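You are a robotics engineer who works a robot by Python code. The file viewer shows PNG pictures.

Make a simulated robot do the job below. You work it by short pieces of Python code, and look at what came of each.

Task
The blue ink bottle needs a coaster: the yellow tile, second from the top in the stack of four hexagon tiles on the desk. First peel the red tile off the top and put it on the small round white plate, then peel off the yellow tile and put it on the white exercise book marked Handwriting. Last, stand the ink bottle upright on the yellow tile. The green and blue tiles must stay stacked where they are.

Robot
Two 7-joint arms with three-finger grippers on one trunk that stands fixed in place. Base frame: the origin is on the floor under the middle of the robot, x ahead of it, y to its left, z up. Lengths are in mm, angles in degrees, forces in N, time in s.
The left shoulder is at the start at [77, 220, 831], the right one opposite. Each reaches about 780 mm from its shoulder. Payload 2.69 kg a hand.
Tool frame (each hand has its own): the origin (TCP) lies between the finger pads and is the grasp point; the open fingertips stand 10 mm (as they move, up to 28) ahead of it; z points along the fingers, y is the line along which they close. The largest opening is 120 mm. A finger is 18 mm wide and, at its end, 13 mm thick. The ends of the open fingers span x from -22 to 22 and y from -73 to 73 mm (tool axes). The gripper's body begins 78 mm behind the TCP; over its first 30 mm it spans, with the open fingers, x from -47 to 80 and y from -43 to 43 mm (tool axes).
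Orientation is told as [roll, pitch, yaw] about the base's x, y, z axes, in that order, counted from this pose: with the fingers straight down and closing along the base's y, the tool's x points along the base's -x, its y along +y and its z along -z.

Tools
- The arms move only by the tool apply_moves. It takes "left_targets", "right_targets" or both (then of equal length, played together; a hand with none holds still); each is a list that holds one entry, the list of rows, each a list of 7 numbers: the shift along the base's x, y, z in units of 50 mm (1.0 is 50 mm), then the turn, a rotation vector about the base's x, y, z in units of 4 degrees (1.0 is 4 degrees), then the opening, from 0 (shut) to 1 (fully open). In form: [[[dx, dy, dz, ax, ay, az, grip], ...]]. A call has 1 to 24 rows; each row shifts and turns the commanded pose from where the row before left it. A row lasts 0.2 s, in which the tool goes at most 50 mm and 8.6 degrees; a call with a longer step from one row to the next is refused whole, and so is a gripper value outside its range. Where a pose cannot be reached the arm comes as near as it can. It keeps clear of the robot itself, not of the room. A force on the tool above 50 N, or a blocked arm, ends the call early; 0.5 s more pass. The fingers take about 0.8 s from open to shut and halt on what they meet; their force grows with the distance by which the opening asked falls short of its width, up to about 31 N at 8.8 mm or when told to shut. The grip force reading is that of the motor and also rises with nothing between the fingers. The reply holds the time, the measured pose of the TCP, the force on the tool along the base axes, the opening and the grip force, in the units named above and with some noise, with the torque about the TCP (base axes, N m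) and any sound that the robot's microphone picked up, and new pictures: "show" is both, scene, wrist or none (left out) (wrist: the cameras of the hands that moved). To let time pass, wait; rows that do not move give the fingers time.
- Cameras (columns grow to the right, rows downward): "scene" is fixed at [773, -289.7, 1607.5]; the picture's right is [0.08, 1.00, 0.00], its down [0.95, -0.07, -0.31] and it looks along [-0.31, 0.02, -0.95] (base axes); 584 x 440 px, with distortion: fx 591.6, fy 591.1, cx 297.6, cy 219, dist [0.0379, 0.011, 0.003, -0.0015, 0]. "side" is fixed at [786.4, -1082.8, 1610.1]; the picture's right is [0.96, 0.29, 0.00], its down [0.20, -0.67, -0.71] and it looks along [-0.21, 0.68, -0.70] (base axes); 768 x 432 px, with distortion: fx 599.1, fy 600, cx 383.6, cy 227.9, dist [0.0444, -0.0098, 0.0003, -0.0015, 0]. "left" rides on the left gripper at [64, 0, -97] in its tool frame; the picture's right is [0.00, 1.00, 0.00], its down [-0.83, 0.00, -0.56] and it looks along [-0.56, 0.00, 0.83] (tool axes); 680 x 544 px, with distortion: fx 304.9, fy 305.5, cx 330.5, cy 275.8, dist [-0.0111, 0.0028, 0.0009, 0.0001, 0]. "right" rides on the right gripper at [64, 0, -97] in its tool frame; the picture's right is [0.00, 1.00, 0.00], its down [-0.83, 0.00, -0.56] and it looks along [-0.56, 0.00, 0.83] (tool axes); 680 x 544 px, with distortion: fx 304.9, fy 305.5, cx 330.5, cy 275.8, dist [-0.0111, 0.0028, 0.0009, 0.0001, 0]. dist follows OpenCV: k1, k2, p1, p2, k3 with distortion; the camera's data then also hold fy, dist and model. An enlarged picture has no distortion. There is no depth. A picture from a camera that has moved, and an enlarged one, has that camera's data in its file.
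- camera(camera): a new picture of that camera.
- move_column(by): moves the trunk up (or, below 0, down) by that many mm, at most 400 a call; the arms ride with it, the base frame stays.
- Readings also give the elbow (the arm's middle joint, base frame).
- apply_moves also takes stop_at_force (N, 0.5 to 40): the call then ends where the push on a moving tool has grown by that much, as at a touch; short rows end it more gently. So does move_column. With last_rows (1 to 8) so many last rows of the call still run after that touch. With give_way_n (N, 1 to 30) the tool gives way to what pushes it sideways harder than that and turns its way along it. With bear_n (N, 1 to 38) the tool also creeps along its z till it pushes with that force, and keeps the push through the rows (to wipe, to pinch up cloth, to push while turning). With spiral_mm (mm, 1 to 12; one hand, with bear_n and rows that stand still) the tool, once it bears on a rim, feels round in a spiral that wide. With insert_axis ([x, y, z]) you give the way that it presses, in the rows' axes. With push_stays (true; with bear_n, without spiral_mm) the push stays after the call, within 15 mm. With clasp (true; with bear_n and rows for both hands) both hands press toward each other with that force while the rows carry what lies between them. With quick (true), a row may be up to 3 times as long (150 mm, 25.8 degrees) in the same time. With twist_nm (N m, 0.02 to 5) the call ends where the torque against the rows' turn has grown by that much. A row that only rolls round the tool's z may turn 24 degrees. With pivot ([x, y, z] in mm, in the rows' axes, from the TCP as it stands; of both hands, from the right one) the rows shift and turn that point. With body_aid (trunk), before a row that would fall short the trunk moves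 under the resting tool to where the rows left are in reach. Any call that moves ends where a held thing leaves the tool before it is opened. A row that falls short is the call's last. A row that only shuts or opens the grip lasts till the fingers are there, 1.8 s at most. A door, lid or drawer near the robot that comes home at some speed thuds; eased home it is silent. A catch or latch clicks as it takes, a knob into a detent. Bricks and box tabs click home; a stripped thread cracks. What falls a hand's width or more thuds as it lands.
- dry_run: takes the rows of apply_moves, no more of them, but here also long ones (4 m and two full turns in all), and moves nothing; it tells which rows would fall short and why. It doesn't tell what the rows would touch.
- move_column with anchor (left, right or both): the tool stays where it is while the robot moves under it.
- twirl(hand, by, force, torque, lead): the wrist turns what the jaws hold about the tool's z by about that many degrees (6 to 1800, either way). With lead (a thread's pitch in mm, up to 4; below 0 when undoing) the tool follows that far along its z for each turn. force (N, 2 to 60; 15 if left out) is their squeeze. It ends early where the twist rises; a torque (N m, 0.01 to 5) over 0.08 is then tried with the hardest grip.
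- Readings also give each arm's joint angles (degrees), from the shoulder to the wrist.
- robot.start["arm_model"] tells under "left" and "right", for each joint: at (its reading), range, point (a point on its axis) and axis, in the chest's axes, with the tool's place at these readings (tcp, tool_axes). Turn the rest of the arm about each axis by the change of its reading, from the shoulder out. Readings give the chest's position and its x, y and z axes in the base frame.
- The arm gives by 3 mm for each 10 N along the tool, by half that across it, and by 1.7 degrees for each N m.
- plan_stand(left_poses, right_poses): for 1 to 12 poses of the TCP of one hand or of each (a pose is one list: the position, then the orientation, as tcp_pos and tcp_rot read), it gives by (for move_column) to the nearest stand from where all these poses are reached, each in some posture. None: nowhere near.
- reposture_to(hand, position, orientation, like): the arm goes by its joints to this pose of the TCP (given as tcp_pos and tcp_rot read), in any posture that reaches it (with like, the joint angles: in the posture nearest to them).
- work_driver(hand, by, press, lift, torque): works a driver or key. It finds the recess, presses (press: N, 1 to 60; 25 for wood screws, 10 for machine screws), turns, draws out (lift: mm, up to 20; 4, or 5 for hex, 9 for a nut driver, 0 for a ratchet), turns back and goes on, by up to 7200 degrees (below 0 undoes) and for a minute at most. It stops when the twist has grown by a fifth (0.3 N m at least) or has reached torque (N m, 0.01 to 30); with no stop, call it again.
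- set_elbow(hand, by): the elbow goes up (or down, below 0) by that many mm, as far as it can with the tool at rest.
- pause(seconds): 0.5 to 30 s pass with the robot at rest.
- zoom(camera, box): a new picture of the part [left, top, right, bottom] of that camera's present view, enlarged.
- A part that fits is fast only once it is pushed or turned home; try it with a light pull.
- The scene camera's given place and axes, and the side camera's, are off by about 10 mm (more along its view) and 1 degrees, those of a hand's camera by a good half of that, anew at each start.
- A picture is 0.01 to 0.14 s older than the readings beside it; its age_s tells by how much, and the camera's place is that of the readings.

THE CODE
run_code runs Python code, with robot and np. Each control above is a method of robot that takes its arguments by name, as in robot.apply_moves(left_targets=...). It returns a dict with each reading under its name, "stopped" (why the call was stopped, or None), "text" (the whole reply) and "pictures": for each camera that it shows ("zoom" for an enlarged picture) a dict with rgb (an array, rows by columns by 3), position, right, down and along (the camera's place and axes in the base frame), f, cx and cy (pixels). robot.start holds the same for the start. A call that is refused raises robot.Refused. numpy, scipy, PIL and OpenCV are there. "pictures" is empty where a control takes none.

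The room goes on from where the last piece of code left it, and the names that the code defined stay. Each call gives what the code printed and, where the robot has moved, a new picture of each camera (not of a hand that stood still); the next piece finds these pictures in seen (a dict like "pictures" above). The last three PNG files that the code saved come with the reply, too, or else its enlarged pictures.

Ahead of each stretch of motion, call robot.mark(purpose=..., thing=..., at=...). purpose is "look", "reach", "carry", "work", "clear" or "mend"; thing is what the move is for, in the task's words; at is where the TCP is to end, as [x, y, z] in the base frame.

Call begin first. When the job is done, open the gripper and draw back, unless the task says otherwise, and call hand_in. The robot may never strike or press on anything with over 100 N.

Request:
begin()

```text
The code runs in /workdir/runs/start0.
t: 0.0
left_tcp_pos: [342.0, -36.6, 936.3]
left_tcp_rot: [0.0, 0.0, 0.1]
left_contact_force: [-0.1, 1.3, -0.4]
left_ft_torque: [0.04, 0.02, 0.01]
left_opening: 119.8
left_finger_force: 0.1
left_joint angles: [169.6, 1.0, 103.2, 69.7, -51.4, -113.8, 82.3]
left_elbow: [290.6, 200.1, 1030.5]
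right_tcp_pos: [369.8, -422.9, 908.9]
right_tcp_rot: [0.0, -0.1, 0.0]
right_contact_force: [-0.1, -0.8, -1.0]
right_ft_torque: [-0.01, -0.01, 0.01]
right_opening: 119.9
right_finger_force: 0.1
right_joint angles: [169.6, -12.4, -94.6, 80.1, 49.7, -108.2, -76.2]
right_elbow: [289.9, -184.1, 1029.6]
trunk travel left (down, up): [-199.0, 239.0]
chest position: [60.8, 0.7, 842.9]
chest axes: [[0.7978, 0.0, -0.603], [0.0, 1.0, 0.0], [0.603, 0.0, 0.7978]]
at 0 s; pictures: scene, right, left, side
```

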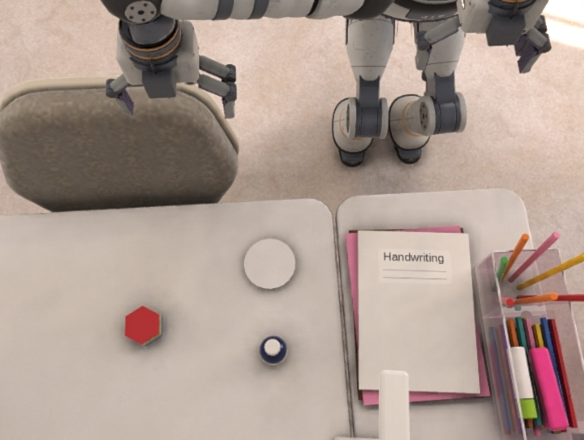

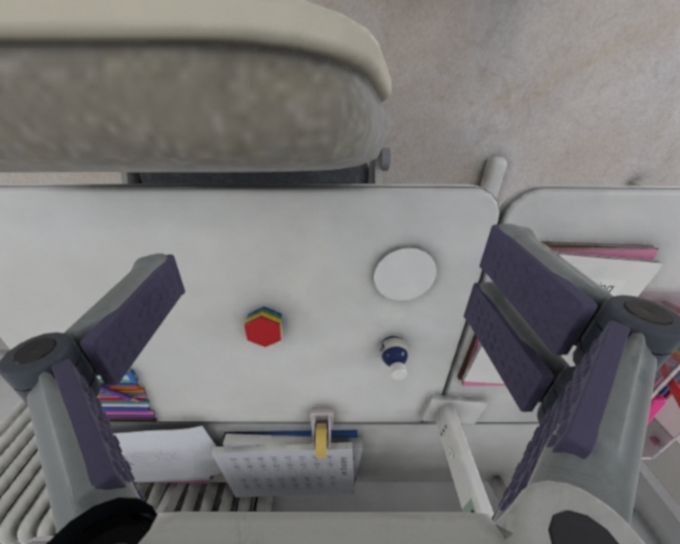

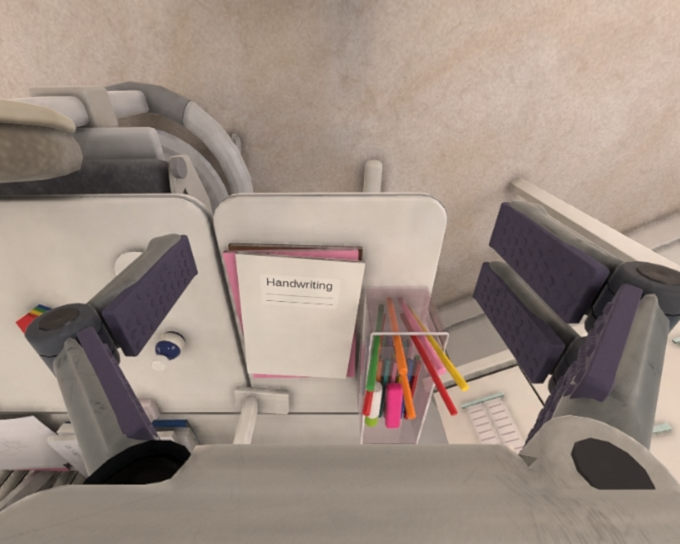

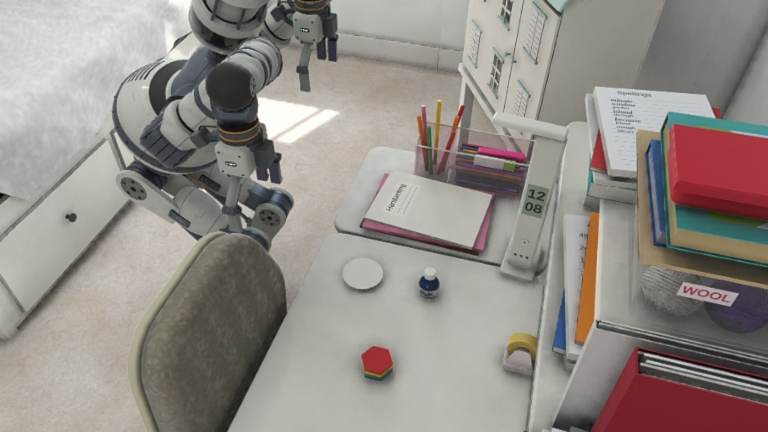

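```python
import cv2, pickle
from PIL import Image
S=robot.start
print(S.keys())
for k,p in S['pictures'].items():
    print(k,{a:(b if a!='rgb' else b.shape) for a,b in p.items()})
print(S['arm_model'])
Z={}
Z['side_stack']=robot.zoom(camera='side',box=[337,335,417,395])['pictures']['zoom']
Z['scene_stack']=robot.zoom(camera='scene',box=[103,296,183,356])['pictures']['zoom']
Z['right_stack']=robot.zoom(camera='right',box=[224,295,304,359])['pictures']['zoom']
for k,p in Z.items():
    print(k,{a:(b if a!='rgb' else b.shape) for a,b in p.items()})
```

```text
dict_keys(['stopped', 'text', 't', 'left_tcp_pos', 'left_tcp_rot', 'left_contact_force', 'left_ft_torque', 'left_opening', 'left_finger_force', 'left_joint angles', 'left_elbow', 'right_tcp_pos', 'right_tcp_rot', 'right_contact_force', 'right_ft_torque', 'right_opening', 'right_finger_force', 'right_joint angles', 'right_elbow', 'trunk travel left (down, up)', 'chest position', 'chest axes', 'pictures', 'arm_model'])
scene {'position': array([ 773. , -289.7, 1607.5]), 'right': array([0.0782, 0.9969, 0.    ]), 'down': array([ 0.9466, -0.0743, -0.3139]), 'along': array([-0.3129,  0.0246, -0.9495]), 'f': 591.6, 'cx': 297.6, 'cy': 219.0, 'fy': 591.1, 'dist': array([ 0.0379,  0.011 ,  0.003 , -0.0015,  0.    ]), 'model': 'radial', 'age_s': 0.046, 'rgb': (440, 584, 3)}
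right {'position': array([ 307.8, -422.1, 1006.8]), 'right': array([-4.4e-03,  1.0e+00,  4.0e-04]), 'down': array([0.8307, 0.0035, 0.5568]), 'along': array([ 0.5567,  0.0028, -0.8307]), 'f': 304.9, 'cx': 330.5, 'cy': 275.8, 'fy': 305.5, 'dist': array([-0.0111,  0.0028,  0.0009,  0.0001,  0.    ]), 'model': 'radial', 'age_s': 0.042, 'rgb': (544, 680, 3)}
left {'position': array([ 278.3,  -35.6, 1034.4]), 'right': array([5.8e-03, 1.0e+00, 7.0e-04]), 'down': array([ 0.8316, -0.0053,  0.5553]), 'along': array([ 0.5553, -0.0026, -0.8316]), 'f': 304.9, 'cx': 330.5, 'cy': 275.8, 'fy': 305.5, 'dist': array([-0.0111,  0.0028,  0.0009,  0.0001,  0.    ]), 'model': 'radial', 'age_s': 0.041, 'rgb': (544, 680, 3)}
side {'position': array([  786.4, -1082.8,  1610.1]), 'right': array([0.957, 0.29 , 0.   ]), 'down': array([ 0.2035, -0.6716, -0.7124]), 'along': array([-0.2066,  0.6818, -0.7017]), 'f': 599.1, 'cx': 383.6, 'cy': 227.9, 'fy': 600.0, 'dist': array([ 0.0444, -0.0098,  0.0003, -0.0015,  0.    ]), 'model': 'radial', 'age_s': 0.034, 'rgb': (432, 768, 3)}
{'left': {'at': [169.6, 0.99, 103.22, 69.72, -51.37, -113.77, 82.33], 'range': [[-66.0, 170.0], [-23.0, 147.0], [-147.0, 147.0], [2.0, 144.0], [-164.0, 164.0], [-115.0, 115.0], [-172.0, 172.0]], 'point': [[20.0, 154.2, 0.0], [20.0, 220.2, 0.0], [35.8, 221.7, 85.9], [66.3, 197.7, 288.0], [60.7, 129.7, 347.5], [34.1, -36.1, 419.8], [67.3, -36.1, 375.9]], 'axis': [[0.0, -1.0, 0.0], [-0.9836, 0.0, 0.1806], [-0.1805, -0.0173, -0.9834], [0.9582, -0.2287, -0.1719], [0.1456, 0.907, -0.3951], [-0.7906, -0.1334, -0.5976], [-0.603, 0.0, 0.7977]], 'slides': [False, False, False, False, False, False, False], 'tcp': [167.0, -36.1, 243.9], 'tool_axes': [[-0.7977, 0.0, -0.603], [0.0, 1.0, 0.0001], [0.603, 0.0, -0.7977]]}, 'right': {'at': [169.6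, -12.38, -94.55, 80.12, 49.72, -108.24, -76.21], 'range': [[-66.0, 170.0], [-23.0, 147.0], [-147.0, 147.0], [2.0, 144.0], [-164.0, 164.0], [-115.0, 115.0], [-172.0, 172.0]], 'point': [[20.0, -154.2, 0.0], [20.0, -220.2, 0.0], [35.4, -201.5, 83.9], [70.2, -185.4, 286.1], [74.6, -254.0, 345.0], [73.1, -422.6, 415.6], [106.3, -422.6, 371.8]], 'axis': [[0.0, -1.0, 0.0], [0.9836, 0.0, -0.1806], [0.1764, 0.2143, 0.9607], [0.9835, -0.0775, -0.1633], [-0.0086, -0.9224, 0.386], [-0.7736, -0.2385, -0.5871], [0.6044, 0.0003, -0.7967]], 'slides': [False, False, False, False, False, False, False], 'tcp': [206.3, -422.6, 240.0], 'tool_axes': [[-0.7967, 0.0, -0.6044], [-0.0002, 1.0, 0.0002], [0.6044, 0.0003, -0.7967]]}}
side_stack {'position': array([  786.4, -1082.8,  1610.1]), 'right': array([0.957, 0.29 , 0.   ]), 'down': array([ 0.2035, -0.6716, -0.7124]), 'along': array([-0.2066,  0.6818, -0.7017]), 'f': 4379.8, 'cx': 431.7, 'cy': -780.3, 'age_s': 0.034, 'rgb': (435, 768, 3)}
scene_stack {'position': array([ 773. , -289.7, 1607.5]), 'right': array([0.0782, 0.9969, 0.    ]), 'down': array([ 0.9466, -0.0743, -0.3139]), 'along': array([-0.3129,  0.0246, -0.9495]), 'f': 4358.4, 'cx': 1423.2, 'cy': -561.7, 'age_s': 0.046, 'rgb': (443, 584, 3)}
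right_stack {'position': array([ 307.8, -422.1, 1006.8]), 'right': array([-4.4e-03,  1.0e+00,  4.0e-04]), 'down': array([0.8307, 0.0035, 0.5568]), 'along': array([ 0.5567,  0.0028, -0.8307]), 'f': 2586.5, 'cx': 904.7, 'cy': -161.0, 'age_s': 0.042, 'rgb': (545, 680, 3)}
at 0 s; pictures: 002_zoom.png, 003_zoom.png, 004_zoom.png
```

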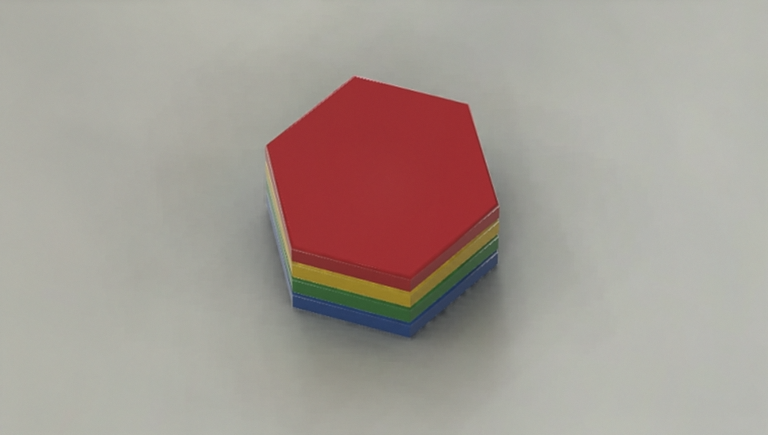

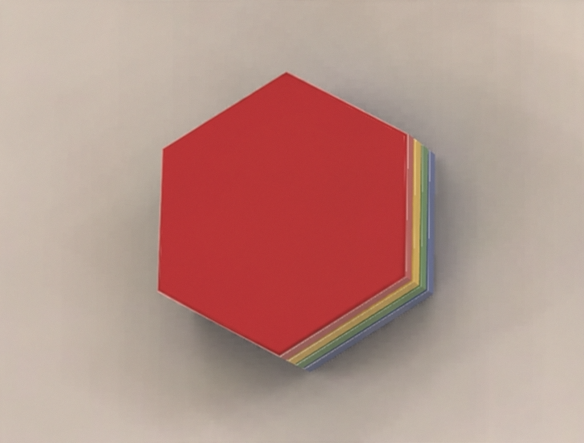

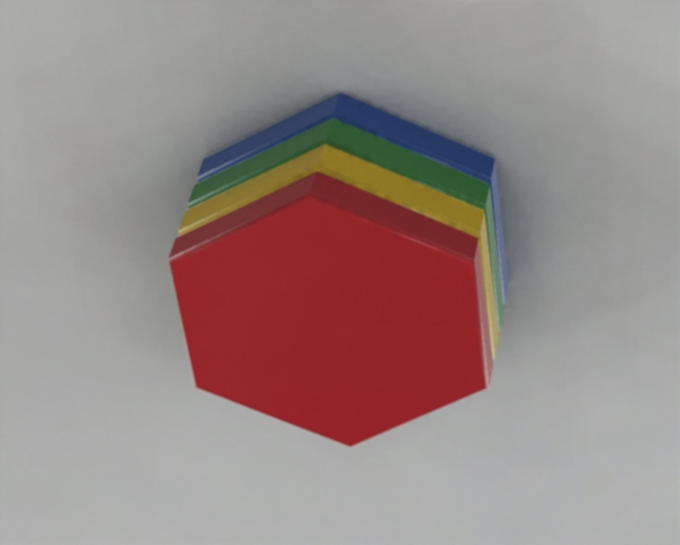

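```python
Z['side_bottle']=robot.zoom(camera='side',box=[389,255,469,315])['pictures']['zoom']
Z['scene_bottle']=robot.zoom(camera='scene',box=[233,320,313,380])['pictures']['zoom']
Z['right_bottle']=robot.zoom(camera='right',box=[355,325,435,389])['pictures']['zoom']
```

```text
at 0 s; pictures: 005_zoom.png, 006_zoom.png, 007_zoom.png
```

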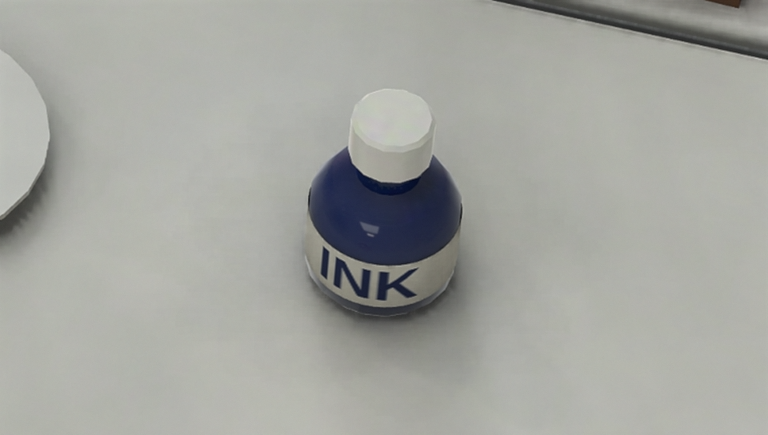

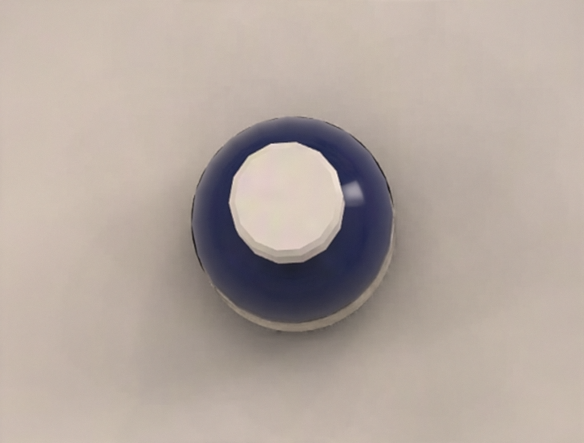

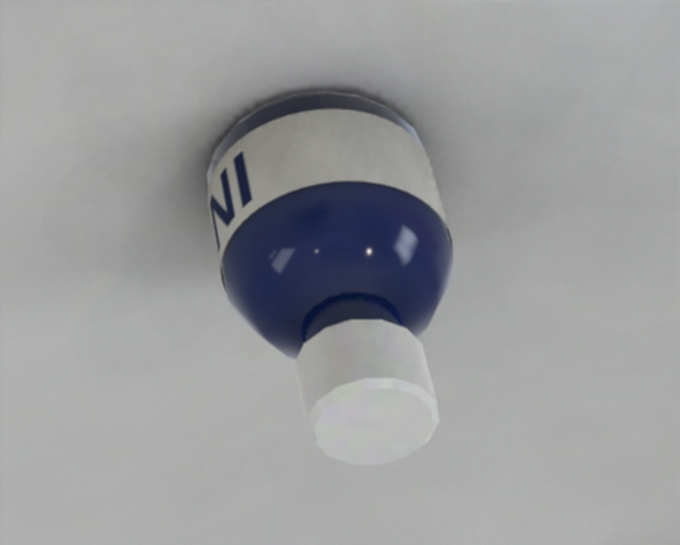

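```python
Z['side_plate']=robot.zoom(camera='side',box=[323,244,403,304])['pictures']['zoom']
Z['scene_plate']=robot.zoom(camera='scene',box=[225,229,315,299])['pictures']['zoom']
Z['right_plate']=robot.zoom(camera='right',box=[360,238,450,310])['pictures']['zoom']
```

```text
at 0 s; pictures: 008_zoom.png, 009_zoom.png, 010_zoom.png
```

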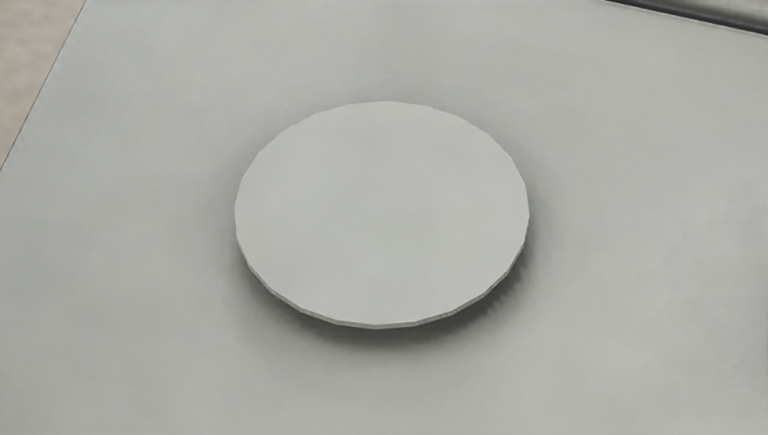

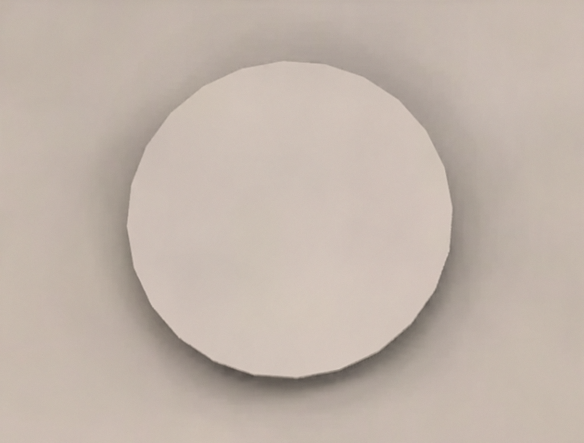

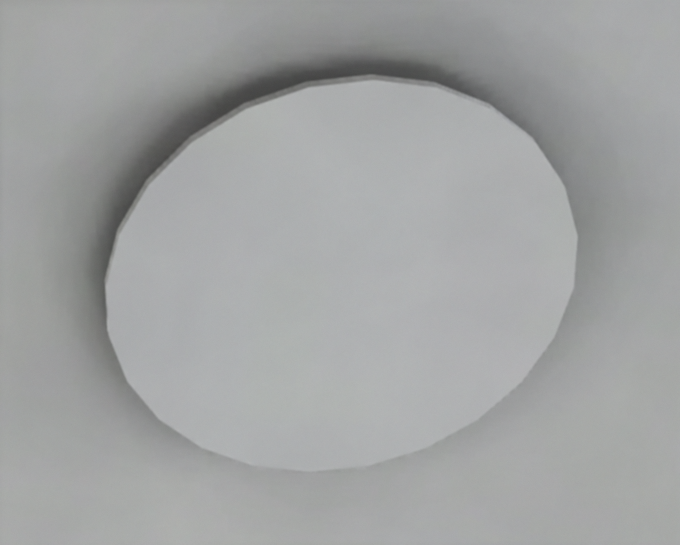

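```python
Z['side_book']=robot.zoom(camera='side',box=[330,95,610,295])['pictures']['zoom']
Z['scene_book']=robot.zoom(camera='scene',box=[300,210,584,440])['pictures']['zoom']
Z['left_book']=robot.zoom(camera='left',box=[180,230,450,446])['pictures']['zoom']
```

```text
at 0 s; pictures: 011_zoom.png, 012_zoom.png, 013_zoom.png
```

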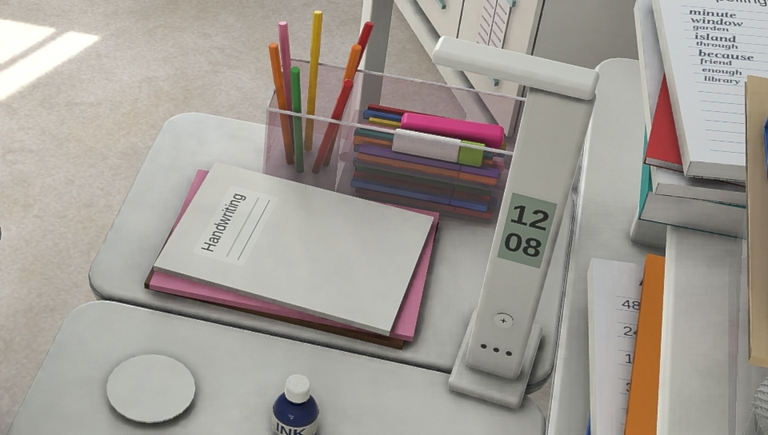

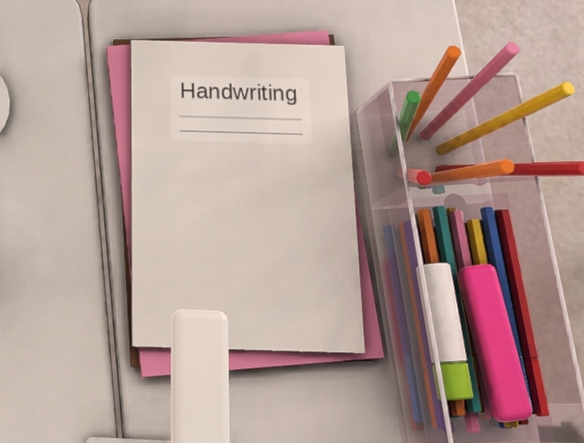

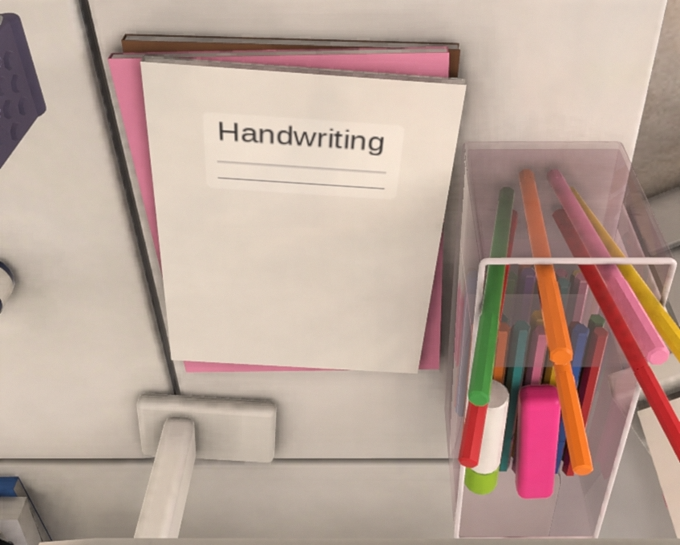

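```python
from scipy.optimize import least_squares
from scipy.spatial.transform import Rotation as Rot
def camR(p): 
    R=np.array([p['right'],p['down'],p['along']]); u,s,vt=np.linalg.svd(R); return u@vt
def norm_xy(p,uv):
    if 'dist' in p and p['dist'] is not None:
        K=np.array([[p['f'],0,p['cx']],[0,p.get('fy',p['f']),p['cy']],[0,0,1.]])
        return cv2.undistortPoints(np.array([[uv]],float),K,np.array(p['dist']))[0,0]
    return np.array([(uv[0]-p['cx'])/p['f'],(uv[1]-p['cy'])/p.get('fy',p['f'])])
def ray(p,uv):
    x,y=norm_xy(p,uv); d=camR(p).T@np.array([x,y,1.]); return np.array(p['position'],float),d/np.linalg.norm(d)
def tri(obs):
    A=np.zeros((3,3));b=np.zeros(3);rs=[]
    for p,uv in obs:
        o,d=ray(p,uv);M=np.eye(3)-np.outer(d,d);A+=M;b+=M@o;rs.append((o,M))
    X=np.linalg.solve(A,b);return X,[round(float(np.linalg.norm(M@(X-o))),1) for o,M in rs]
P0=S['pictures']
for k in P0: Z[k+'_0']=P0[k]
OBS={
'V0':[('scene_stack',(286,72)),('right_stack',(315,196)),('side_stack',(266,149))],
'V1':[('scene_stack',(407,134)),('right_stack',(474,262)),('side_stack',(354,77))],
'V2':[('scene_stack',(405,276)),('right_stack',(486,388)),('side_stack',(468,103))],
'V3':[('scene_stack',(280,355)),('right_stack',(351,446)),('side_stack',(498,205))],
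'V4':[('scene_stack',(159,291)),('right_stack',(197,387)),('side_stack',(411,279))],
'V5':[('scene_stack',(163,149)),('right_stack',(170,260)),('side_stack',(293,250))],
'V5b':[('right_stack',(203,158)),('side_stack',(294,308))],
'cap':[('scene_bottle',(286,197)),('right_bottle',(373,424)),('side_bottle',(392,118))],
'plate':[('scene_plate',(290,219)),('right_plate',(342,275)),('side_plate',(382,212))],
'b0':[('scene_book',(131,41)),('left_book',(142,62)),('side_book',(153,265))],
'b1':[('scene_book',(344,45)),('left_book',(465,84)),('side_book',(216,163)),('right_0',(661,263))],
'b2':[('scene_book',(365,352)),('left_book',(418,373)),('side_book',(433,217))],
'b3':[('scene_book',(133,346)),('left_book',(172,359)),('side_book',(389,332)),('right_0',(463,380))],
'lamp':[('scene_book',(199,312)),('side_book',(440,46))],
'pen_green':[('scene_book',(412,96)),('left_book',(478,397)),('side_book',(296,70))],
'pen_pink':[('scene_book',(514,48)),('left_book',(658,356)),('side_book',(284,24))],
'pen_or':[('scene_book',(454,51)),('left_book',(561,356)),('side_book',(273,46))],
'pen_or2':[('scene_book',(507,167)),('left_book',(582,468)),('side_book',(357,48))],
}
for k,o in OBS.items():
    X,r=tri([(Z[n],uv) for n,uv in o]);print(k,X.round(1),r)
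def BA(OBS,verbose=True):
    cams=['scene','side','right','left']; names=list(OBS)
    X0=np.array([tri([(Z[n],uv) for n,uv in OBS[k]])[0] for k in names])
    data=[(i,cams.index(n.split('_')[0]),camR(Z[n]),np.array(Z[n]['position']),norm_xy(Z[n],uv),Z[n]['f']) for i,k in enumerate(names) for n,uv in OBS[k]]
    sp=np.array([[6,6,10],[6,6,10],[3.5,3.5,5],[3.5,3.5,5]]);sr=np.radians([.6,.6,.35,.35])
    def f(x):
        C=x[:24].reshape(4,6);X=x[24:].reshape(-1,3);r=[]
        Rs=[Rot.from_rotvec(c[3:]).as_matrix() for c in C]
        for i,c,R,o,xy,ff in data:
            q=Rs[c]@(R@(X[i]-o)-C[c,:3]); r+=list((q[:2]/q[2]-xy)/np.hypot(1.2/ff,0.0004))
        return np.r_[r,(C[:,:3]/sp).ravel(),(C[:,3:]/sr[:,None]).ravel()]
    s=least_squares(f,np.r_[np.zeros(24),X0.ravel()],x_scale='jac')
    C=s.x[:24].reshape(4,6);X=dict(zip(names,s.x[24:].reshape(-1,3)))
    if verbose:
        print('cost',s.cost)
        for c,n in zip(C,cams):print(n,c[:3].round(1),np.degrees(c[3:]).round(2))
        for k in X:print(k,X[k].round(1))
    return dict(zip(cams,C)),X
CC,X=BA(OBS)
V=np.array([X['V%d'%i] for i in range(6)]);c=V.mean(0);print(c,np.linalg.norm(V-c,axis=1),np.degrees(np.arctan2(*(V-c)[:,1::-1].T)))
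```

```text
V0 [ 583.6 -516.   696.1] [10.0, 1.7, 11.0]
V1 [ 598.1 -490.9  696.5] [10.7, 0.6, 11.0]
V2 [ 627.2 -491.   696.9] [11.1, 0.3, 10.9]
V3 [ 641.9 -516.2  696.4] [10.5, 0.8, 10.5]
V4 [ 627.5 -541.2  696.1] [9.8, 1.4, 10.2]
V5 [ 598.1 -541.3  695.9] [9.6, 1.5, 10.4]
V5b [ 590.9 -541.2  675.8] [4.3, 4.3]
cap [ 662.2 -320.8  729.9] [13.5, 3.8, 13.3]
plate [ 524.8 -320.3  678.4] [14.2, 3.8, 14.5]
b0 [ 478.5 -165.3  681.1] [16.9, 3.0, 17.5]
b1 [498.1   8.  680.7] [15.1, 4.4, 21.5, 11.7]
b2 [741.5 -11.  681.7] [20.3, 4.4, 18.2]
b3 [ 728.2 -192.   681.2] [14.8, 8.4, 18.0, 8.7]
lamp [ 729.3 -195.7 1022.9] [11.0, 11.0]
pen_green [576.2   8.6 822.1] [17.3, 4.2, 16.5]
pen_pink [546.2  84.9 824. ] [18.4, 5.0, 18.1]
pen_or [545.   42.4 824. ] [18.4, 3.9, 17.8]
pen_or2 [630.3  63.3 823.8] [18.9, 4.9, 18.3]
cost 14.906842199311214
scene [2.1 4.6 5.1] [-0.35  0.26  0.94]
side [-0.7  1.1 -0.6] [ 0.73 -1.06  0.09]
right [ 0.2 -2.9 -1.4] [-0.17 -0.21  0.02]
left [-0.4  2.6 -2.1] [0.21 0.18 0.02]
V0 [ 593.3 -517.5  680.4]
V1 [ 607.9 -492.   680.6]
V2 [ 637.5 -492.1  681.1]
V3 [ 652.4 -517.7  680.8]
V4 [ 637.7 -543.2  680.7]
V5 [ 608.  -543.5  680.4]
V5b [ 608.1 -543.8  653.9]
cap [ 672.6 -318.   714.9]
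plate [ 532.6 -317.3  659.6]
b0 [ 488.9 -169.1  671.5]
b1 [504.6  10.1 670.9]
b2 [753.6 -11.7 673.5]
b3 [ 738.  -191.7  672.9]
lamp [ 737.8 -191.8 1008.5]
pen_green [586.9   7.2 815.2]
pen_pink [556.5  84.8 816.4]
pen_or [555.8  41.7 816.7]
pen_or2 [641.1  62.8 817.3]
[ 622.80954707 -517.64189026  680.68081978] [29.48625511 29.66117515 29.46880774 29.56788312 29.56235461 29.79333389] [ 1.79656512e+02  1.20068910e+02  6.00491157e+01 -5.01999746e-02
 -5.96975026e+01 -1.19895618e+02]
at 0 s; pictures: none, as the robot has not moved
```

```python
Z['right_f0a']=robot.zoom(camera='right',box=[70,230,230,390])['pictures']['zoom']
Z['right_f0b']=robot.zoom(camera='right',box=[430,210,620,420])['pictures']['zoom']
Z['side_arm']=robot.zoom(camera='side',box=[100,100,400,432])['pictures']['zoom']
cur=np.array(S['right_tcp_pos'])
def dr(points,start,g=0.6):
    rows=[];p=np.array(start,float)
    for q in points:
        q=np.array(q,float);rows.append(list((q-p)/50)+[0,0,0,g]);p=q
    r=robot.dry_run(right_targets=[rows]);print(r['text']);return r
r=dr([[520,-480,880],[623,-518,780],[623,-518,700],[623,-518,750],[533,-317,750],[533,-317,685],[533,-317,760],[590,-100,760],[590,-100,700],[590,-100,780],[672,-318,780],[672,-318,690]],cur)
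print(r.keys())
```

```text
right hand would fall short: row 1, 2, 3, 4, 5, 11, 12 (row 1: joint 6 at its end (1 is at the shoulder); short by 22.0 mm and 0.0 degrees; no clear posture reaches the last pose from here; it does with the tool turned by [0.0, -30.0, 0.0] degrees about the base axes; with body_aid the robot looks for a place from which the rows are in reach)
dict_keys(['stopped', 'text', 'right hand would fall short', 'pictures'])
at 0 s; pictures: scene, side, 014_zoom.png, 015_zoom.png, 016_zoom.png
```

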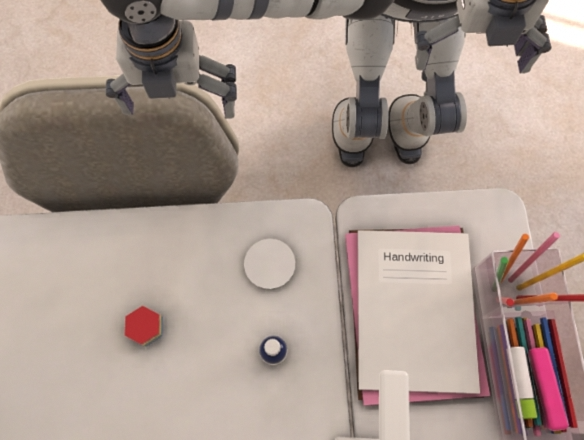

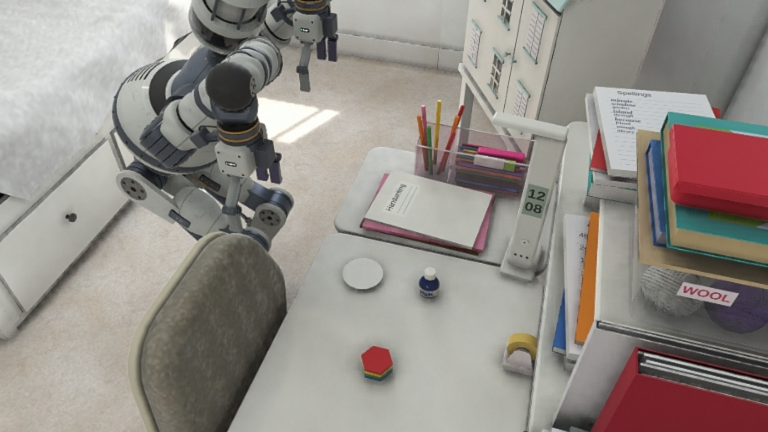

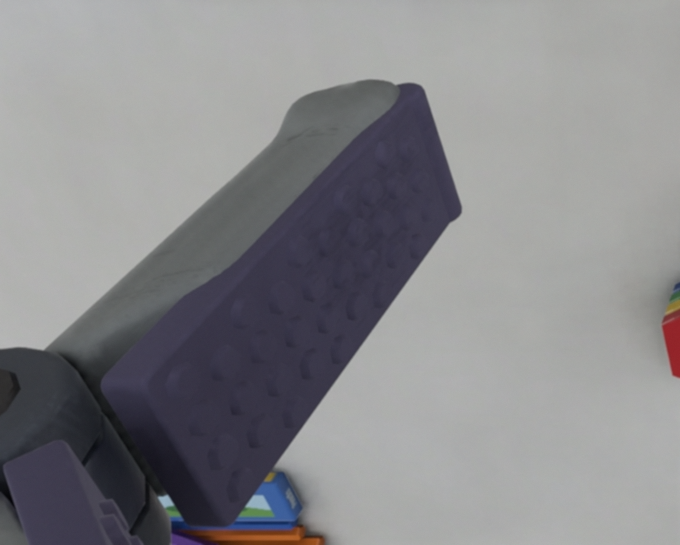

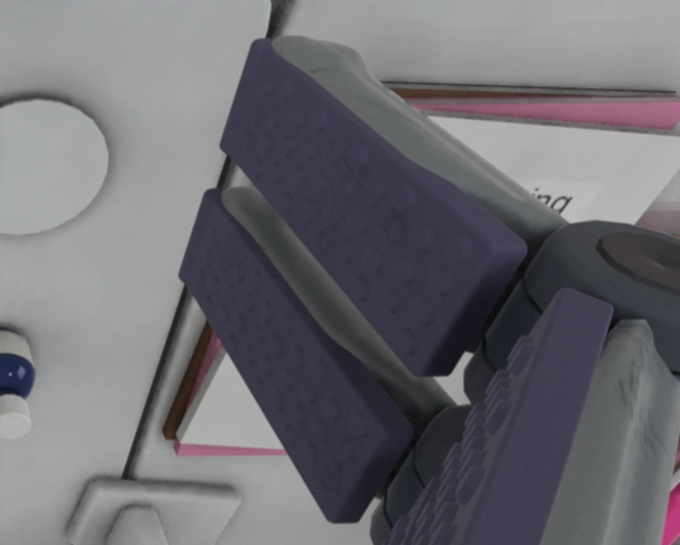

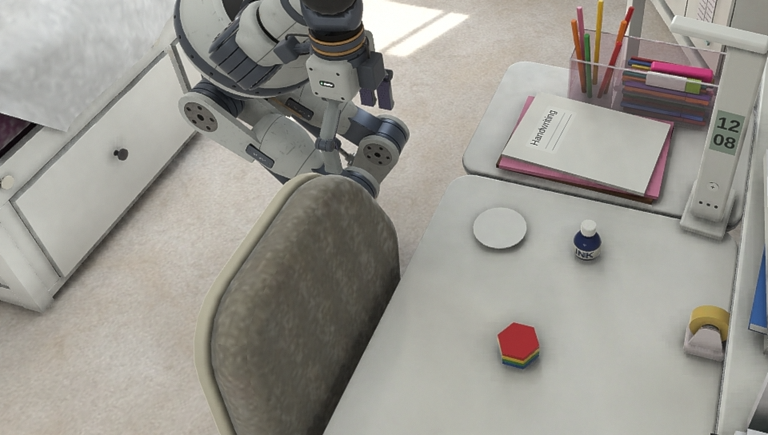

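```python
poses={'stackhi':[623,-518,770,0,0,0],'stack':[623,-518,700,0,0,0],'plate':[533,-317,685,0,0,0],'book':[590,-100,700,0,0,0],'bottle':[672,-318,690,0,0,0],'bottlehi':[672,-318,770,0,0,0]}
for k,p in poses.items():
    print(k,robot.plan_stand(right_poses=[p])['text'])
print(robot.plan_stand(right_poses=list(poses.values()))['text'])
for k,p in poses.items():
    print('L',k,robot.plan_stand(left_poses=[p])['text'])
AM=S['arm_model']
def fk(hand,q,chestp,chestA):
    m=AM[hand];pts=np.array(m['point'],float);ax=np.array(m['axis'],float);tcp=np.array(m['tcp'],float);T=np.array(m['tool_axes'],float)
    R=np.eye(3);t=np.zeros(3);out=[]
    for i in range(7):
        out.append(R@pts[i]+t)
        Ri=Rot.from_rotvec(ax[i]/np.linalg.norm(ax[i])*np.radians(q[i]-m['at'][i])).as_matrix()
        t=R@(pts[i]-Ri@pts[i])+t;R=R@Ri
    out.append(R@tcp+t);A=np.array(chestA).T
    return (A@np.array(out).T).T+np.array(chestp),A@R@T.T
pts,T=fk('right',S['right_joint angles'],S['chest position'],S['chest axes']);print(pts.round(0),T.round(2))
print(np.linalg.norm(pts[3]-pts[1]),np.linalg.norm(pts[5]-pts[3]),np.linalg.norm(pts[7]-pts[5]))
```

```text
stackhi by: None
stack by: None
plate by: 0.0
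book by: 0.0
bottle by: None
bottlehi by: None
by: None
L stackhi by: None
L stack by: None
L plate by: None
L book by: None
L bottle by: None
L bottlehi by: None
[[  77. -154.  831.]
 [  77. -220.  831.]
 [ 140. -201.  888.]
 [ 289. -185. 1029.]
 [ 328. -253. 1073.]
 [ 370. -422. 1131.]
 [ 370. -422. 1076.]
 [ 370. -422.  910.]] [[-1.  0.  0.]
 [ 0.  1. -0.]
 [-0. -0. -1.]]
292.5614586921242 270.2666794408533 220.41360780732876
at 0 s; pictures: scene, side
```

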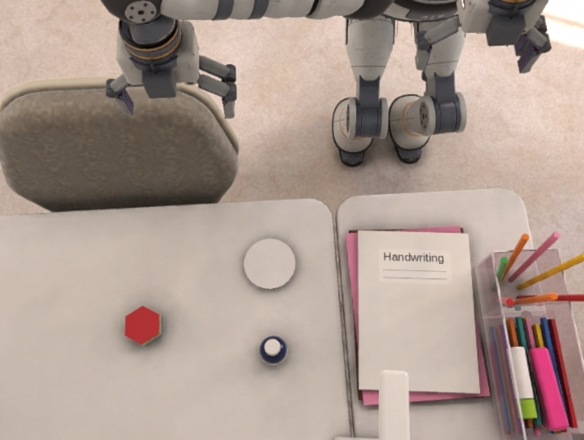

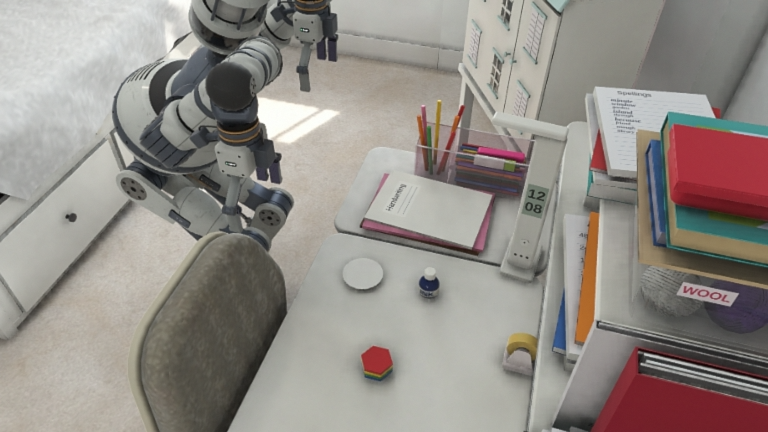

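```python
R0=np.diag([-1.,1,-1])
def Rt(rpy): return Rot.from_euler('xyz',rpy,degrees=True).as_matrix()@R0
for yaw in (-30,0):
  for th in (4,8,10,12,14,16,18,20,22,25,28):
    R=Rt([0,-th,yaw]);p=np.array([623,-518,677])-26*R[:,2]
    a=robot.plan_stand(right_poses=[list(p)+[0,-th,yaw]])['text']
    b=robot.plan_stand(right_poses=[list(p)+[0,-th,yaw],list(p+[0,0,30])+[0,-th,yaw]])['text']
    print(yaw,th,p.round(0),a,b)
```

```text
-30 4 [ 621. -517.  703.] by: None by: None
-30 8 [ 620. -516.  703.] by: None by: None
-30 10 [ 619. -516.  703.] by: None by: None
-30 12 [ 618. -515.  702.] by: None by: None
-30 14 [ 618. -515.  702.] by: None by: None
-30 16 [ 617. -514.  702.] by: None by: None
-30 18 [ 616. -514.  702.] by: None by: None
-30 20 [ 615. -514.  701.] by: None by: None
-30 22 [ 615. -513.  701.] by: 0.0 by: None
-30 25 [ 613. -513.  701.] by: 0.0 by: 0.0
-30 28 [ 612. -512.  700.] by: 0.0 by: 0.0
0 4 [ 621. -518.  703.] by: None by: None
0 8 [ 619. -518.  703.] by: None by: None
0 10 [ 618. -518.  703.] by: None by: None
0 12 [ 618. -518.  702.] by: None by: None
0 14 [ 617. -518.  702.] by: None by: None
0 16 [ 616. -518.  702.] by: None by: None
0 18 [ 615. -518.  702.] by: None by: None
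0 20 [ 614. -518.  701.] by: None by: None
0 22 [ 613. -518.  701.] by: None by: None
0 25 [ 612. -518.  701.] by: None by: None
0 28 [ 611. -518.  700.] by: 0.0 by: 0.0
at 0 s; pictures: scene, side
```

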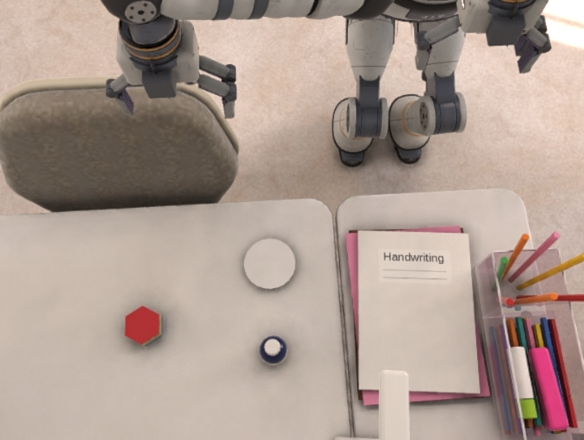

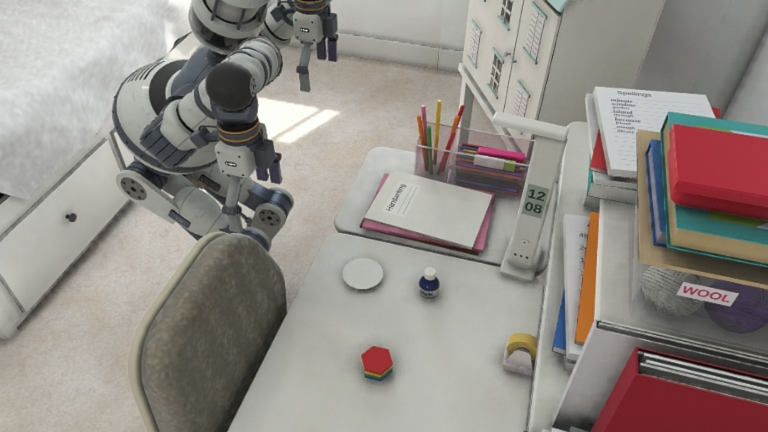

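```python
from scipy.spatial.transform import Slerp
from scipy.interpolate import PchipInterpolator
LAST=dict(S)
def pose(): return np.array(LAST['right_tcp_pos'],float),np.array(LAST['right_tcp_rot'],float)
def E(rpy): return Rot.from_euler('xyz',rpy,degrees=True)
def mkrows(wps,n,g0,g1=None,gspan=(0,1),ease=True):
    # wps: list of (pos,rpy), first = start; smooth path through them
    P=np.array([w[0] for w in wps],float);A=np.array([w[1] for w in wps],float)
    d=[max(np.linalg.norm(P[i+1]-P[i]),np.degrees((E(A[i+1])*E(A[i]).inv()).magnitude())*5,1e-3) for i in range(len(P)-1)]
    s=np.r_[0,np.cumsum(d)];s/=s[-1]
    t=np.linspace(0,1,n+1)
    if ease and n>2:
        v=np.minimum(1,np.minimum(np.arange(n)+.6,n-np.arange(n)-.4)/max(1,n*.3));u=np.r_[0,np.cumsum(v)]/v.sum()
    else: u=t
    u=np.clip(u,0,1)
    Pp=PchipInterpolator(s,P)(u);Aa=PchipInterpolator(s,A)(u)
    g1=g0 if g1 is None else g1;rows=[]
    for i in range(n):
        rv=np.degrees((E(Aa[i+1])*E(Aa[i]).inv()).as_rotvec());dp=Pp[i+1]-Pp[i]
        assert np.linalg.norm(dp)<=50 and np.linalg.norm(rv)<=8.6,(i,dp,rv)
        g=g0+(g1-g0)*np.clip((t[i+1]-gspan[0])/(gspan[1]-gspan[0]),0,1)
        rows.append([float(x) for x in np.r_[dp/50,rv/4,g/120]])
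    return rows
def show(r):
    for k in ['stopped','t','right_tcp_pos','right_tcp_rot','right_contact_force','right_ft_torque','right_opening','right_finger_force','right_joint angles','right_elbow','chest position']:
        print(k,r.get(k))
    for k in r:
        if k not in S: print(k,r[k])
def go(rows,**kw):
    global LAST
    r=robot.apply_moves(right_targets=[rows],**kw);LAST=r;show(r);return r
def dry(wps,g=60):
    rows=[]
    for a,b in zip(wps[:-1],wps[1:]):
        rows.append([float(x) for x in np.r_[(np.array(b[0])-np.array(a[0]))/50,np.degrees((E(b[1])*E(a[1]).inv()).as_rotvec())/4,g/120]])
    print(robot.dry_run(right_targets=[rows])['text'])
cS=np.array([623,-517.6,680.7])
for th in (26,28,30):
    A=[0,-th,-60];R=Rt(A);fw=np.array([.5,-.866,0])
    G=cS-13*fw-[0,0,5.5]-R@np.array([9,0,27])
    print(th,G.round(1))
    dry([pose(),(G+[-75,45,110],[0,-th*.8,-45]),(G-15*fw+[0,0,45],A),(G,A),(G+[0,0,20],A),(G+[0,0,40],A),([520,-300,730],[0,-th,-30]),([520,-300,690],[0,-th,-30])])
```

```text
26 [ 614.6 -503.1  703.4]
right hand would fall short: row 6, 7 (row 6: the arm would meet the other arm; short by 156.0 mm and 21.0 degrees; another posture of the arm reaches the last pose; with body_aid the robot looks for a place from which the rows are in reach)
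28 [ 614.1 -502.2  703.3]
right hand would fall short: row 6, 7 (row 6: the arm would meet the robot's body; short by 145.0 mm and 19.0 degrees; another posture of the arm reaches the last pose; with body_aid the robot looks for a place from which the rows are in reach)
30 [ 613.6 -501.4  703.1]
right hand would fall short: row 6, 7 (row 6: the arm would meet the robot's body; short by 160.0 mm and 22.0 degrees; another posture of the arm reaches the last pose; with body_aid the robot looks for a place from which the rows are in reach)
at 0 s; pictures: scene, side
```

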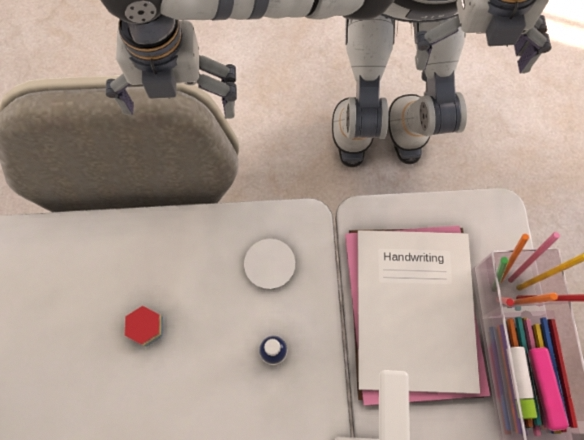

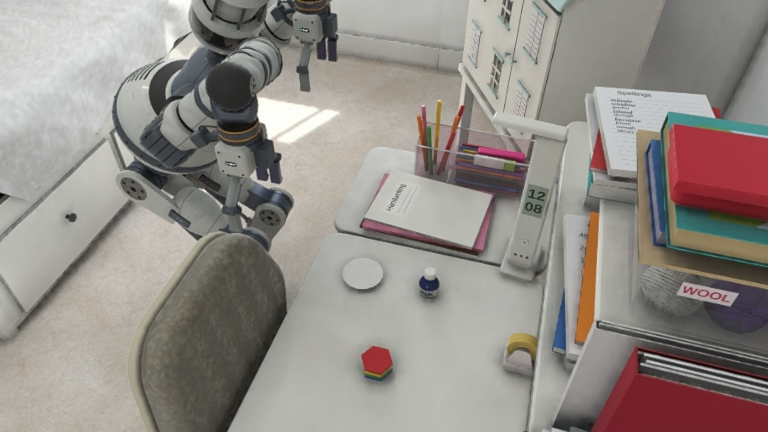

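```python
th=27
for gy in (-60,-30,0):
    A=[0,-th,gy];R=Rt(A);fw=np.array([np.cos(np.radians(gy)),np.sin(np.radians(gy)),0])
    G=cS-13*fw-[0,0,5.5]-R@np.array([9,0,27])
    base=[pose(),(G+[-75,45,110],[0,-th*.8,gy*.75]),(G-15*fw+[0,0,45],A),(G,A),(G+[0,0,20],A)]
    for py in (-30,-15,0,15):
        print('grasp',gy,'plate',py,end=' ')
        dry(base+[([525,-315,730],[0,-22,py]),([525,-315,690],[0,-22,py])])
    for py in (0,15,30):
        print('grasp',gy,'book',py,end=' ')
        dry(base+[([570,-315,770],[0,-22,(py+gy)/2+10]),([590,-100,740],[0,-22,py]),([590,-100,700],[0,-22,py])])
```

```text
grasp -60 plate -30 right hand would fall short: row 5 (row 5: the arm would meet the robot's body; short by 125.0 mm and 18.0 degrees; another posture of the arm reaches the last pose; with body_aid the robot looks for a place from which the rows are in reach)
grasp -60 plate -15 right hand would fall short: row 5, 6 (row 5: the arm would meet the other arm; short by 137.0 mm and 30.0 degrees; another posture of the arm reaches the last pose; with body_aid the robot looks for a place from which the rows are in reach)
grasp -60 plate 0 right hand would fall short: row 5, 6 (row 5: the arm would meet the robot's body; short by 118.0 mm and 35.0 degrees; another posture of the arm reaches the last pose; with body_aid the robot looks for a place from which the rows are in reach)
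grasp -60 plate 15 right hand would fall short: row 5, 6 (row 5: the arm would meet the robot's body; short by 115.0 mm and 41.0 degrees; another posture of the arm reaches the last pose; with body_aid the robot looks for a place from which the rows are in reach)
grasp -60 book 0 right hand would fall short: row 5, 6, 7 (row 5: the arm would meet the robot's body; short by 97.0 mm and 20.0 degrees; another posture of the arm reaches the last pose; with body_aid the robot looks for a place from which the rows are in reach)
grasp -60 book 15 right hand would fall short: row 5, 6, 7 (row 5: the arm would meet the robot's body; short by 93.0 mm and 23.0 degrees; another posture of the arm reaches the last pose; with body_aid the robot looks for a place from which the rows are in reach)
grasp -60 book 30 right hand would fall short: row 5, 6, 7 (row 5: the arm would meet the robot's body; short by 88.0 mm and 25.0 degrees; another posture of the arm reaches the last pose; with body_aid the robot looks for a place from which the rows are in reach)
grasp -30 plate -30 right hand would fall short: row 5, 6 (row 5: the arm would meet the other arm; short by 127.0 mm and 3.0 degrees; another posture of the arm reaches the last pose; with body_aid the robot looks for a place from which the rows are in reach)
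grasp -30 plate -15 right hand would fall short: row 5, 6 (row 5: the arm would meet the other arm; short by 122.0 mm and 9.0 degrees; another posture of the arm reaches the last pose; with body_aid the robot looks for a place from which the rows are in reach)
grasp -30 plate 0 right hand would fall short: row 5, 6 (row 5: the arm would meet the other arm; short by 114.0 mm and 16.0 degrees; another posture of the arm reaches the last pose; with body_aid the robot looks for a place from which the rows are in reach)
grasp -30 plate 15 right hand would fall short: row 5, 6 (row 5: the arm would meet the other arm; short by 103.0 mm and 22.0 degrees; another posture of the arm reaches the last pose; with body_aid the robot looks for a place from which the rows are in reach)
grasp -30 book 0 right hand would fall short: row 5, 6, 7 (row 5: the arm would meet the other arm; short by 95.0 mm and 12.0 degrees; another posture of the arm reaches the last pose; with body_aid the robot looks for a place from which the rows are in reach)
grasp -30 book 15 right hand would fall short: row 5, 6, 7 (row 5: the arm would meet the other arm; short by 89.0 mm and 14.0 degrees; another posture of the arm reaches the last pose; with body_aid the robot looks for a place from which the rows are in reach)
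grasp -30 book 30 right hand would fall short: row 5, 6, 7 (row 5: the arm would meet the other arm; short by 83.0 mm and 16.0 degrees; another posture of the arm reaches the last pose; with body_aid the robot looks for a place from which the rows are in reach)
grasp 0 plate -30 right hand would fall short: row 5, 6 (row 5: the arm would meet the other arm; short by 112.0 mm and 15.0 degrees; another posture of the arm reaches the last pose; with body_aid the robot looks for a place from which the rows are in reach)
grasp 0 plate -15 right hand would fall short: row 5, 6 (row 5: the arm would meet the other arm; short by 104.0 mm and 7.0 degrees; another posture of the arm reaches the last pose; with body_aid the robot looks for a place from which the rows are in reach)
grasp 0 plate 0 right hand would fall short: row 5, 6 (row 5: the arm would meet the other arm; short by 94.0 mm and 2.0 degrees; another posture of the arm reaches the last pose; with body_aid the robot looks for a place from which the rows are in reach)
grasp 0 plate 15 right hand would fall short: row 5 (row 5: the arm would meet the other arm; short by 82.0 mm and 6.0 degrees; another posture of the arm reaches the last pose; with body_aid the robot looks for a place from which the rows are in reach)
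grasp 0 book 0 right hand would fall short: row 5, 6, 7 (row 5: the arm would meet the other arm; short by 63.0 mm and 3.0 degrees; another posture of the arm reaches the last pose; with body_aid the robot looks for a place from which the rows are in reach)
grasp 0 book 15 right hand would fall short: row 5, 6, 7 (row 5: the arm would meet the other arm; short by 55.0 mm and 5.0 degrees; another posture of the arm reaches the last pose; with body_aid the robot looks for a place from which the rows are in reach)
grasp 0 book 30 right hand would fall short: row 5, 6, 7 (row 5: the arm would meet the other arm; short by 42.0 mm and 5.0 degrees; another posture of the arm reaches the last pose; with body_aid the robot looks for a place from which the rows are in reach)
at 0 s; pictures: scene, side
```

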